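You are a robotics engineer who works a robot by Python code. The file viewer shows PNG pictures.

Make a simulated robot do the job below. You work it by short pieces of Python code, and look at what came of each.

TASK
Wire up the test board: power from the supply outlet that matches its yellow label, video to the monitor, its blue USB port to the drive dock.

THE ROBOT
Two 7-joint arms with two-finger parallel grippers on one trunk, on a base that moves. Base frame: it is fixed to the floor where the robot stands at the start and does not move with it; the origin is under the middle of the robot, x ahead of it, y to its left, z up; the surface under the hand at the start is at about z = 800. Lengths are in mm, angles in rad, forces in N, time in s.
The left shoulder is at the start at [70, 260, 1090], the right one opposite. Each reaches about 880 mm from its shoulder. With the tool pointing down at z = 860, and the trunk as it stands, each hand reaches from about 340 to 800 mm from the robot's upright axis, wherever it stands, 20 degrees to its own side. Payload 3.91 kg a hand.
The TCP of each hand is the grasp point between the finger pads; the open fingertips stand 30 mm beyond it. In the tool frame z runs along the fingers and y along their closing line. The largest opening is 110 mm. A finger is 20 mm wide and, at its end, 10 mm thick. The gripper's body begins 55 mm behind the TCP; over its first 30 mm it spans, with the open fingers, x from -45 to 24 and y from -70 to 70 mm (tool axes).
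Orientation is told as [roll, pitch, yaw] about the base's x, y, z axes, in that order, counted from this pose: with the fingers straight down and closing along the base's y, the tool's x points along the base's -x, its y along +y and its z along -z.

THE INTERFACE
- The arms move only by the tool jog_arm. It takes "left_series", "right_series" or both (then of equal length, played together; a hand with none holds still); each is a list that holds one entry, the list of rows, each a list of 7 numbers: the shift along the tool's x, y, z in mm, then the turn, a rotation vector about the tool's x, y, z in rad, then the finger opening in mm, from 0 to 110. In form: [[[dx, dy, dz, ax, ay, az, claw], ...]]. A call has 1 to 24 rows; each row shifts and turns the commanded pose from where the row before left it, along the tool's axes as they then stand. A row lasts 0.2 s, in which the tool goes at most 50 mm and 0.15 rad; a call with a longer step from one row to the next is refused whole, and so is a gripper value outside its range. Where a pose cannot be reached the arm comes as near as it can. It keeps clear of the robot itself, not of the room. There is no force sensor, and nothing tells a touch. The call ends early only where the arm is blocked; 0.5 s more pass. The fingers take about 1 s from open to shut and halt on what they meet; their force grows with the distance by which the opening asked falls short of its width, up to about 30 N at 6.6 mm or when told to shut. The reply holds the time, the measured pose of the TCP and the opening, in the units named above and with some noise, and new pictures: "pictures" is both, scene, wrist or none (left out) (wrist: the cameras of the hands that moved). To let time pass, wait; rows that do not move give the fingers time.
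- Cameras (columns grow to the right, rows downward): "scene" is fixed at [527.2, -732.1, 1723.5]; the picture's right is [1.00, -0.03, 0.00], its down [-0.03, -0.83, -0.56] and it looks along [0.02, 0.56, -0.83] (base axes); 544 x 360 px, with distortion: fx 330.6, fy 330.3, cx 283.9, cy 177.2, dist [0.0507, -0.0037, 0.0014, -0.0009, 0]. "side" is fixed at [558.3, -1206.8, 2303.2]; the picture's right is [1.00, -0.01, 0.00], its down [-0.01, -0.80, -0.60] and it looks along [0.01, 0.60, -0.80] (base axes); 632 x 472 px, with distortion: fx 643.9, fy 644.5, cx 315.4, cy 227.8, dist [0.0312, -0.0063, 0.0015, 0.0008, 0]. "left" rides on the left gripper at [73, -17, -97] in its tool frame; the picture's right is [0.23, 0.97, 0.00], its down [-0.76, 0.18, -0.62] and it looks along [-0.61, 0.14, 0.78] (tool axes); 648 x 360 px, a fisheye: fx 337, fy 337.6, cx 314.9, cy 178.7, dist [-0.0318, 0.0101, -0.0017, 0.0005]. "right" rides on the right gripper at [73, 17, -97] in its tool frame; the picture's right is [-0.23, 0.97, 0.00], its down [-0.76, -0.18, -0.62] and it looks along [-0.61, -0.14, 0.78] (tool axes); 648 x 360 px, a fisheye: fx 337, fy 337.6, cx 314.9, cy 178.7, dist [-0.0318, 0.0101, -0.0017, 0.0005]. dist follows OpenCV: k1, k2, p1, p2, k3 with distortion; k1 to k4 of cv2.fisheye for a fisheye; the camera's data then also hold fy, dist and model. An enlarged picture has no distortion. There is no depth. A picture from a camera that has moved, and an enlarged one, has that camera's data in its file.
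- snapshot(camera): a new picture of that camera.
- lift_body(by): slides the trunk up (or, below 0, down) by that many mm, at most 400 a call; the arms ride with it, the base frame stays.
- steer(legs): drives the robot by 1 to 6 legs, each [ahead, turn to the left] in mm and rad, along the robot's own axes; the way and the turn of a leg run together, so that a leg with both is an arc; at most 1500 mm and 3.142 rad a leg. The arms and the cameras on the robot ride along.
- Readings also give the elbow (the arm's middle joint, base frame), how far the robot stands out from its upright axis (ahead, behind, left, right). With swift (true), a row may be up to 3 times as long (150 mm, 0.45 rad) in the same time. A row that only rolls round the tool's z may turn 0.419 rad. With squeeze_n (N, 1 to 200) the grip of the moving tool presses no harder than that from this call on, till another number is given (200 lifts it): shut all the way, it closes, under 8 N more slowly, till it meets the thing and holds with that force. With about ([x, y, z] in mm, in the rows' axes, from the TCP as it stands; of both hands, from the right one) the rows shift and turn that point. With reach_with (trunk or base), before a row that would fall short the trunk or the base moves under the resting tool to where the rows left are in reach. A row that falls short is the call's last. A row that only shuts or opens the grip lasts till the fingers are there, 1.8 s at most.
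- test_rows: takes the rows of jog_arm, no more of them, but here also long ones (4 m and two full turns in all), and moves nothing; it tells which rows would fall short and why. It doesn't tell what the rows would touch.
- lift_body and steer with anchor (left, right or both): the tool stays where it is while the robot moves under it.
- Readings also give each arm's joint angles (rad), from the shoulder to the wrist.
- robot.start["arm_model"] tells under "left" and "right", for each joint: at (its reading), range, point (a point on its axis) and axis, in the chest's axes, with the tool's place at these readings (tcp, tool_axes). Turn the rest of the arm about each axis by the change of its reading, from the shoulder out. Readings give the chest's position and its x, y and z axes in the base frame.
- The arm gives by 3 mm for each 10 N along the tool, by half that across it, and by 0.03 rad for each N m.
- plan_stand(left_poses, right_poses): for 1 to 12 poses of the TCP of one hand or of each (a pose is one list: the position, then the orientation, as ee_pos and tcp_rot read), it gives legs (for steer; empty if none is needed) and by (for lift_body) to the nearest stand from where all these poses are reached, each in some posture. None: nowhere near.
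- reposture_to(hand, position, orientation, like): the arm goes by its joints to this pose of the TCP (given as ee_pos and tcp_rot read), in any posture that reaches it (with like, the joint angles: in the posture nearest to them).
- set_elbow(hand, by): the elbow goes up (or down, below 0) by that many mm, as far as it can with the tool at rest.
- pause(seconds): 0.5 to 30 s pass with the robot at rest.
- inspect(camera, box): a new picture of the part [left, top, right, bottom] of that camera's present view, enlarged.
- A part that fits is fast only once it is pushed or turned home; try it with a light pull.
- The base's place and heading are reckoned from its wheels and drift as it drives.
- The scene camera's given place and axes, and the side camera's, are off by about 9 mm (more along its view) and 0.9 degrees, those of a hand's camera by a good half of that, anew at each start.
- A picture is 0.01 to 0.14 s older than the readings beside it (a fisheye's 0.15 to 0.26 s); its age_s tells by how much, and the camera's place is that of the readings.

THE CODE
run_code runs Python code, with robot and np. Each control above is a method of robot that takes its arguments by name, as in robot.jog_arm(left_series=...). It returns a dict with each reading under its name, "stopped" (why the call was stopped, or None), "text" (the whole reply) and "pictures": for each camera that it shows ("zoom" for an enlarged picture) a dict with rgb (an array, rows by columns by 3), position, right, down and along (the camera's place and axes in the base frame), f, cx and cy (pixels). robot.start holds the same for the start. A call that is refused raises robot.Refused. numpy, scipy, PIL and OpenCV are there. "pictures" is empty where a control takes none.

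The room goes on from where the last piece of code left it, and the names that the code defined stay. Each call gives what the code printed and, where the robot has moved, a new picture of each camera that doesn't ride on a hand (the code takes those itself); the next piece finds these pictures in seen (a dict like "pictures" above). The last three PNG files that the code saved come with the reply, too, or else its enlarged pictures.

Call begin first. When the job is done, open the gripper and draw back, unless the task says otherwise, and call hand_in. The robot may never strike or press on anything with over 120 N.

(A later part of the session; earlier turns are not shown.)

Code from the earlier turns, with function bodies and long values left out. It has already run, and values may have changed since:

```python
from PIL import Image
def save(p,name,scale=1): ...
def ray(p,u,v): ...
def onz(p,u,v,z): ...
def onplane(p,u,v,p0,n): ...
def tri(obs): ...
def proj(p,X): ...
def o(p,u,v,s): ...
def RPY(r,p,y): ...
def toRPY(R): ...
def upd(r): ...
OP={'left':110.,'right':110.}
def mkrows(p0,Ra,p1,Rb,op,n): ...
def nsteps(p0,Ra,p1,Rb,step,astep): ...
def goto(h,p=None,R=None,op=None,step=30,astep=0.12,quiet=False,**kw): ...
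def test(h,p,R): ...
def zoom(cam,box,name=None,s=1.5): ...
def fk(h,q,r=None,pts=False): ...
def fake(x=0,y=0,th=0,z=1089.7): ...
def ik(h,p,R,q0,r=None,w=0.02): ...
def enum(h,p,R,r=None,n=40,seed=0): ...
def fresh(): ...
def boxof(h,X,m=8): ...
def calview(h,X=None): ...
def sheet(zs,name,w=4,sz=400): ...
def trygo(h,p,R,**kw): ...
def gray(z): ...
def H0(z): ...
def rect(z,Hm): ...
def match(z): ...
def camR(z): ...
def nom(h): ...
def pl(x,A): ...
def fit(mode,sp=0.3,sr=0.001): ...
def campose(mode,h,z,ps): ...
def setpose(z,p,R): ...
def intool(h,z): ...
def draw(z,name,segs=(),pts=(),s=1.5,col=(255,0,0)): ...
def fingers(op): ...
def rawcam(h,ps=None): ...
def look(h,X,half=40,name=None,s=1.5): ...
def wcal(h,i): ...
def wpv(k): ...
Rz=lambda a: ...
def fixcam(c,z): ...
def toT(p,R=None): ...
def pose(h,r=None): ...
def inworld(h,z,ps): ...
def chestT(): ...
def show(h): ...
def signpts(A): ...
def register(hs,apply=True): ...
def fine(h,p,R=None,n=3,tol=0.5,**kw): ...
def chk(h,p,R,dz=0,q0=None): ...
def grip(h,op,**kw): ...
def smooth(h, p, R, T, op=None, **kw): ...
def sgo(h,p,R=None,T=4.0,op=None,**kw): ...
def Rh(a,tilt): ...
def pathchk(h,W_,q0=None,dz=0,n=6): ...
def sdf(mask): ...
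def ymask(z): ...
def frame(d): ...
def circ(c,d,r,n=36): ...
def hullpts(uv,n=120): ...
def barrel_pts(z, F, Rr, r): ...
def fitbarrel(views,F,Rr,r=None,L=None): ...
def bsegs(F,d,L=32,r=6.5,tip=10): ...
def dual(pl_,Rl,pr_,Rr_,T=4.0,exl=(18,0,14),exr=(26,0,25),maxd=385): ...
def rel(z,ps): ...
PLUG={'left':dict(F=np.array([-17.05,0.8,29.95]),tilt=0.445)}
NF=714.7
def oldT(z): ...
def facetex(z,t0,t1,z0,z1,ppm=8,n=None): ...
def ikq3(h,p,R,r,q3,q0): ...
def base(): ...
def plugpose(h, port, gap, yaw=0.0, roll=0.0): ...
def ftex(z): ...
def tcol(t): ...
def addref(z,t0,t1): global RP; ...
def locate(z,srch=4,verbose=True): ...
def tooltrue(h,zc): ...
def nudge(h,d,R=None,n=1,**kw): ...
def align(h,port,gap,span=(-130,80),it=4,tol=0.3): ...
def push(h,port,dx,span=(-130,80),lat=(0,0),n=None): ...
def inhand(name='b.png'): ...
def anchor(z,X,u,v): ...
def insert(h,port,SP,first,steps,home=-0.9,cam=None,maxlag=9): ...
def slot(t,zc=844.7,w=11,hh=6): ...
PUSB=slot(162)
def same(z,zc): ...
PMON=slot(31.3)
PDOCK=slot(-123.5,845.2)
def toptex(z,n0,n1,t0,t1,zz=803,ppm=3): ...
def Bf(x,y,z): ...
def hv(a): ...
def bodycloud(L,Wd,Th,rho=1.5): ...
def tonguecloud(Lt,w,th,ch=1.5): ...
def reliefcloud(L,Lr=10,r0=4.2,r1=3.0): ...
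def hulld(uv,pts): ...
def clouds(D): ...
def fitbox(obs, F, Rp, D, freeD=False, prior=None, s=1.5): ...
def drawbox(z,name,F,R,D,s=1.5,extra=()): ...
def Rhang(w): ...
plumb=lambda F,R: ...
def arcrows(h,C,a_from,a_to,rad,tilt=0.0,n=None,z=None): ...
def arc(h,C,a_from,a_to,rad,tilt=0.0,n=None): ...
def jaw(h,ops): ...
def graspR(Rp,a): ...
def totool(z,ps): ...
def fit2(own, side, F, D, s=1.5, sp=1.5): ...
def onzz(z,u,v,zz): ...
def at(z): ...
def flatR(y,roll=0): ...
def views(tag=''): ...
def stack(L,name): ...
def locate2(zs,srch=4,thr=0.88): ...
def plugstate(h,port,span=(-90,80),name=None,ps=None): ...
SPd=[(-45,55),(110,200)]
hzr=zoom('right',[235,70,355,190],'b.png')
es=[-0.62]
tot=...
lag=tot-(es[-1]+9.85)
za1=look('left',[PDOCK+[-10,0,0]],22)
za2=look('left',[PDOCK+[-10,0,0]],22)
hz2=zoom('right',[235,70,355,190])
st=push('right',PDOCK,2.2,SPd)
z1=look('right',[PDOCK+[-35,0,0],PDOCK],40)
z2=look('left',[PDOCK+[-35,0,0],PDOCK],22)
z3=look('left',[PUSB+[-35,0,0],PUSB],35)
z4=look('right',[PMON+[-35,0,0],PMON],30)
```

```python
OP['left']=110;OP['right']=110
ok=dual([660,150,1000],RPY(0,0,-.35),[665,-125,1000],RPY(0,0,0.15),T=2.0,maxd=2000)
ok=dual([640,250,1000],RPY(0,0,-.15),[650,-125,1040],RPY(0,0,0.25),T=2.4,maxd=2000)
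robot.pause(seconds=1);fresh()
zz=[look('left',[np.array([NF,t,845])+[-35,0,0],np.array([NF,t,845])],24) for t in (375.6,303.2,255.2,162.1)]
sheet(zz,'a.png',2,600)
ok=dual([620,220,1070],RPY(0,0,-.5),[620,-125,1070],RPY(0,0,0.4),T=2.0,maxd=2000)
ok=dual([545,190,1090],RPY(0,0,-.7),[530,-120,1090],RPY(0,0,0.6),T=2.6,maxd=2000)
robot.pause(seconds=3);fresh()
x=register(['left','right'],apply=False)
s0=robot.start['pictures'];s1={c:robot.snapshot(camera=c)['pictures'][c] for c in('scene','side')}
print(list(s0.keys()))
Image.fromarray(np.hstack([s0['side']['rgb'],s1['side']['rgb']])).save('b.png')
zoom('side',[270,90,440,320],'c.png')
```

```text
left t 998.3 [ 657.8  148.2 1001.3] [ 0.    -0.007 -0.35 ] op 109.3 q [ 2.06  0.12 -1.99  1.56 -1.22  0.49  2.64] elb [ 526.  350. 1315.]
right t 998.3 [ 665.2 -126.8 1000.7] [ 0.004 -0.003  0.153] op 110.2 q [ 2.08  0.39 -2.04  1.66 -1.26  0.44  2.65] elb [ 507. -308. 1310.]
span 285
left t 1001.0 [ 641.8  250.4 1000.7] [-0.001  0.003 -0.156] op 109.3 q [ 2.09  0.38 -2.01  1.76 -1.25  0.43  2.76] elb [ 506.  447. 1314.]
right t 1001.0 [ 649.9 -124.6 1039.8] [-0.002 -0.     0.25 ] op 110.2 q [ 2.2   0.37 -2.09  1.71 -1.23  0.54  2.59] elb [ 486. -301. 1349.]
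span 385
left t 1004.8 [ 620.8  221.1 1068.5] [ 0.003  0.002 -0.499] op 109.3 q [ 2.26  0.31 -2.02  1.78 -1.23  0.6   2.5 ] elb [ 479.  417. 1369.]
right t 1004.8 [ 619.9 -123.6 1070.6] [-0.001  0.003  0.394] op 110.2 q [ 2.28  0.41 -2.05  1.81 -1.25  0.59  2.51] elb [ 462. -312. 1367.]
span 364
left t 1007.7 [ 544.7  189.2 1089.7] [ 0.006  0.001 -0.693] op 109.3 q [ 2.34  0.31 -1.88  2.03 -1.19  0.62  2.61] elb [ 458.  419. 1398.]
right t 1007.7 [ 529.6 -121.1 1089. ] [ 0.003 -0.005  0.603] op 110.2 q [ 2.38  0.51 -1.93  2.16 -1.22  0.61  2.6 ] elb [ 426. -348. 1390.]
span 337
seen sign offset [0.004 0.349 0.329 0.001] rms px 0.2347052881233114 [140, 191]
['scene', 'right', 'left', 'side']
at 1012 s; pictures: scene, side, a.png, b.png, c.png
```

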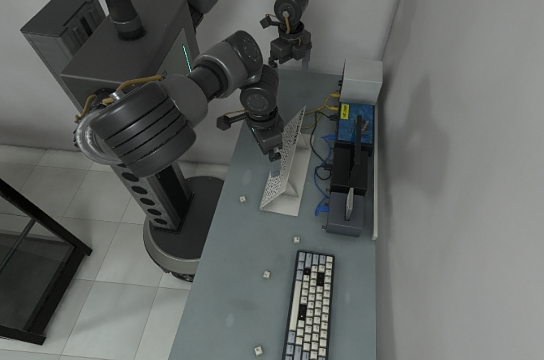

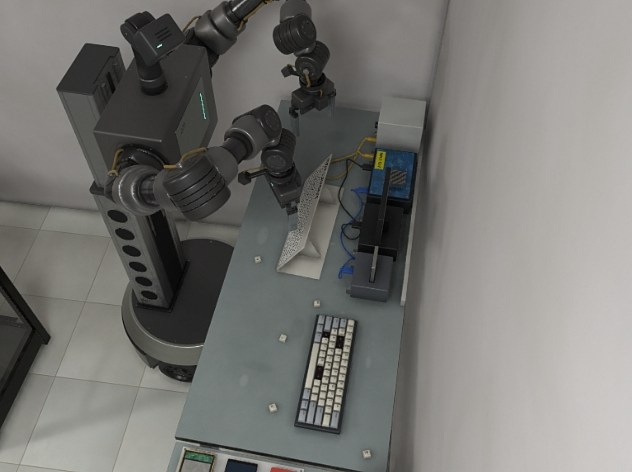

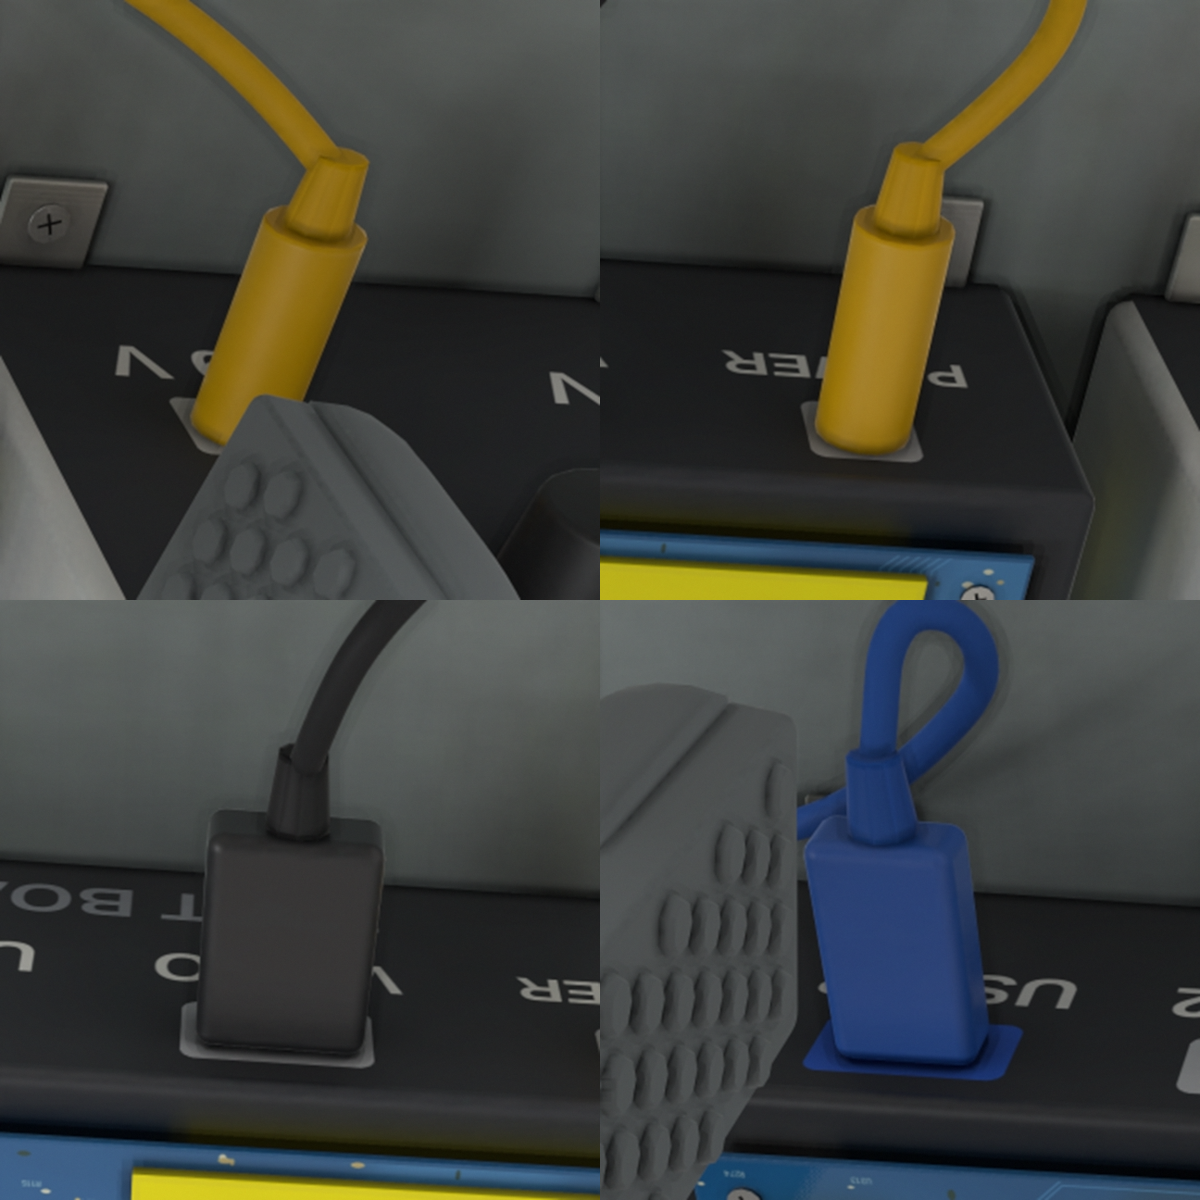

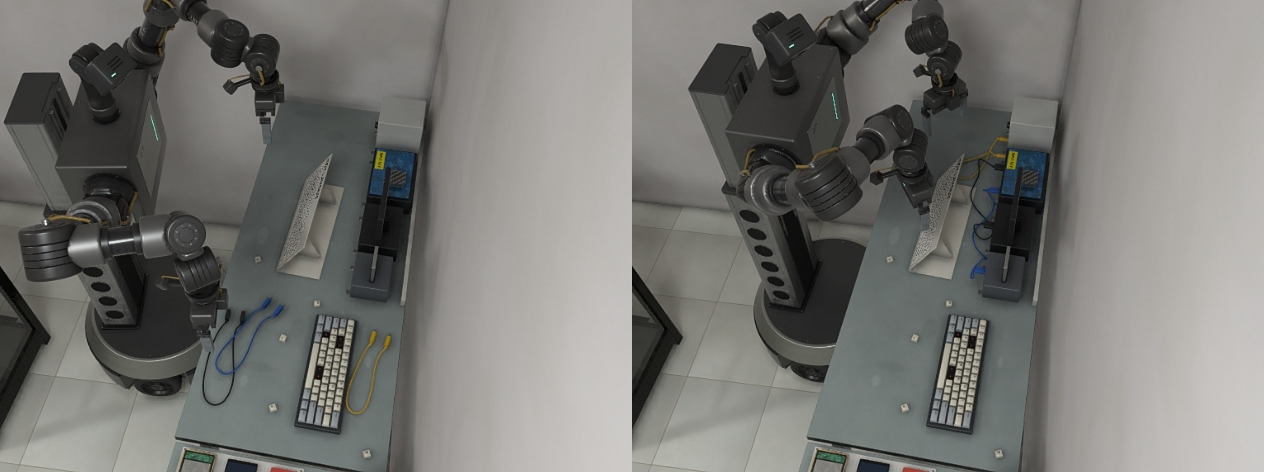

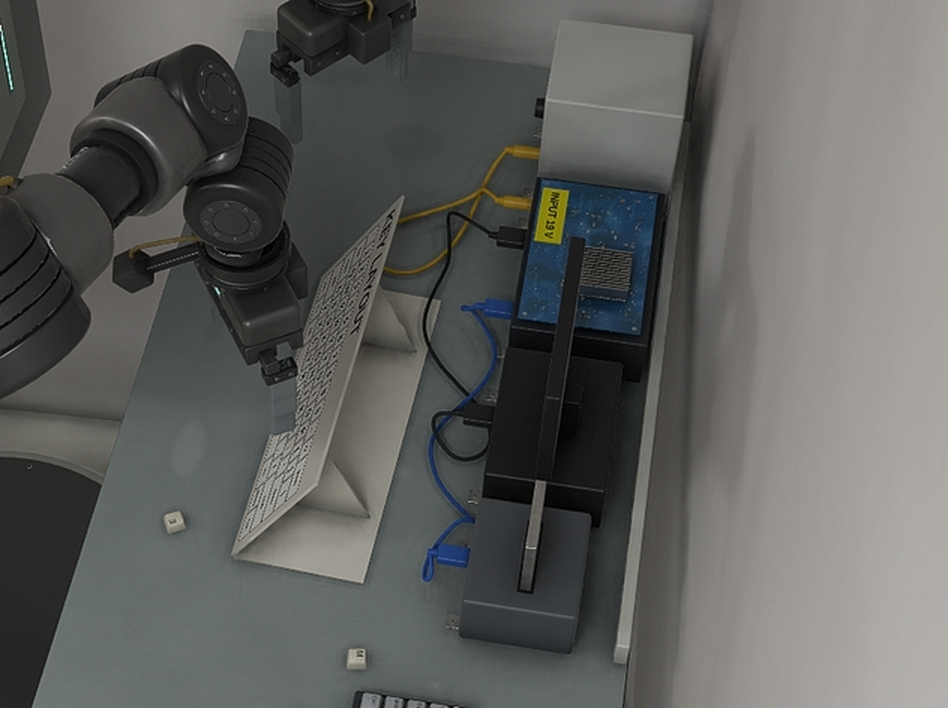

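Request:
hand_in()

```text
Handed in.
```

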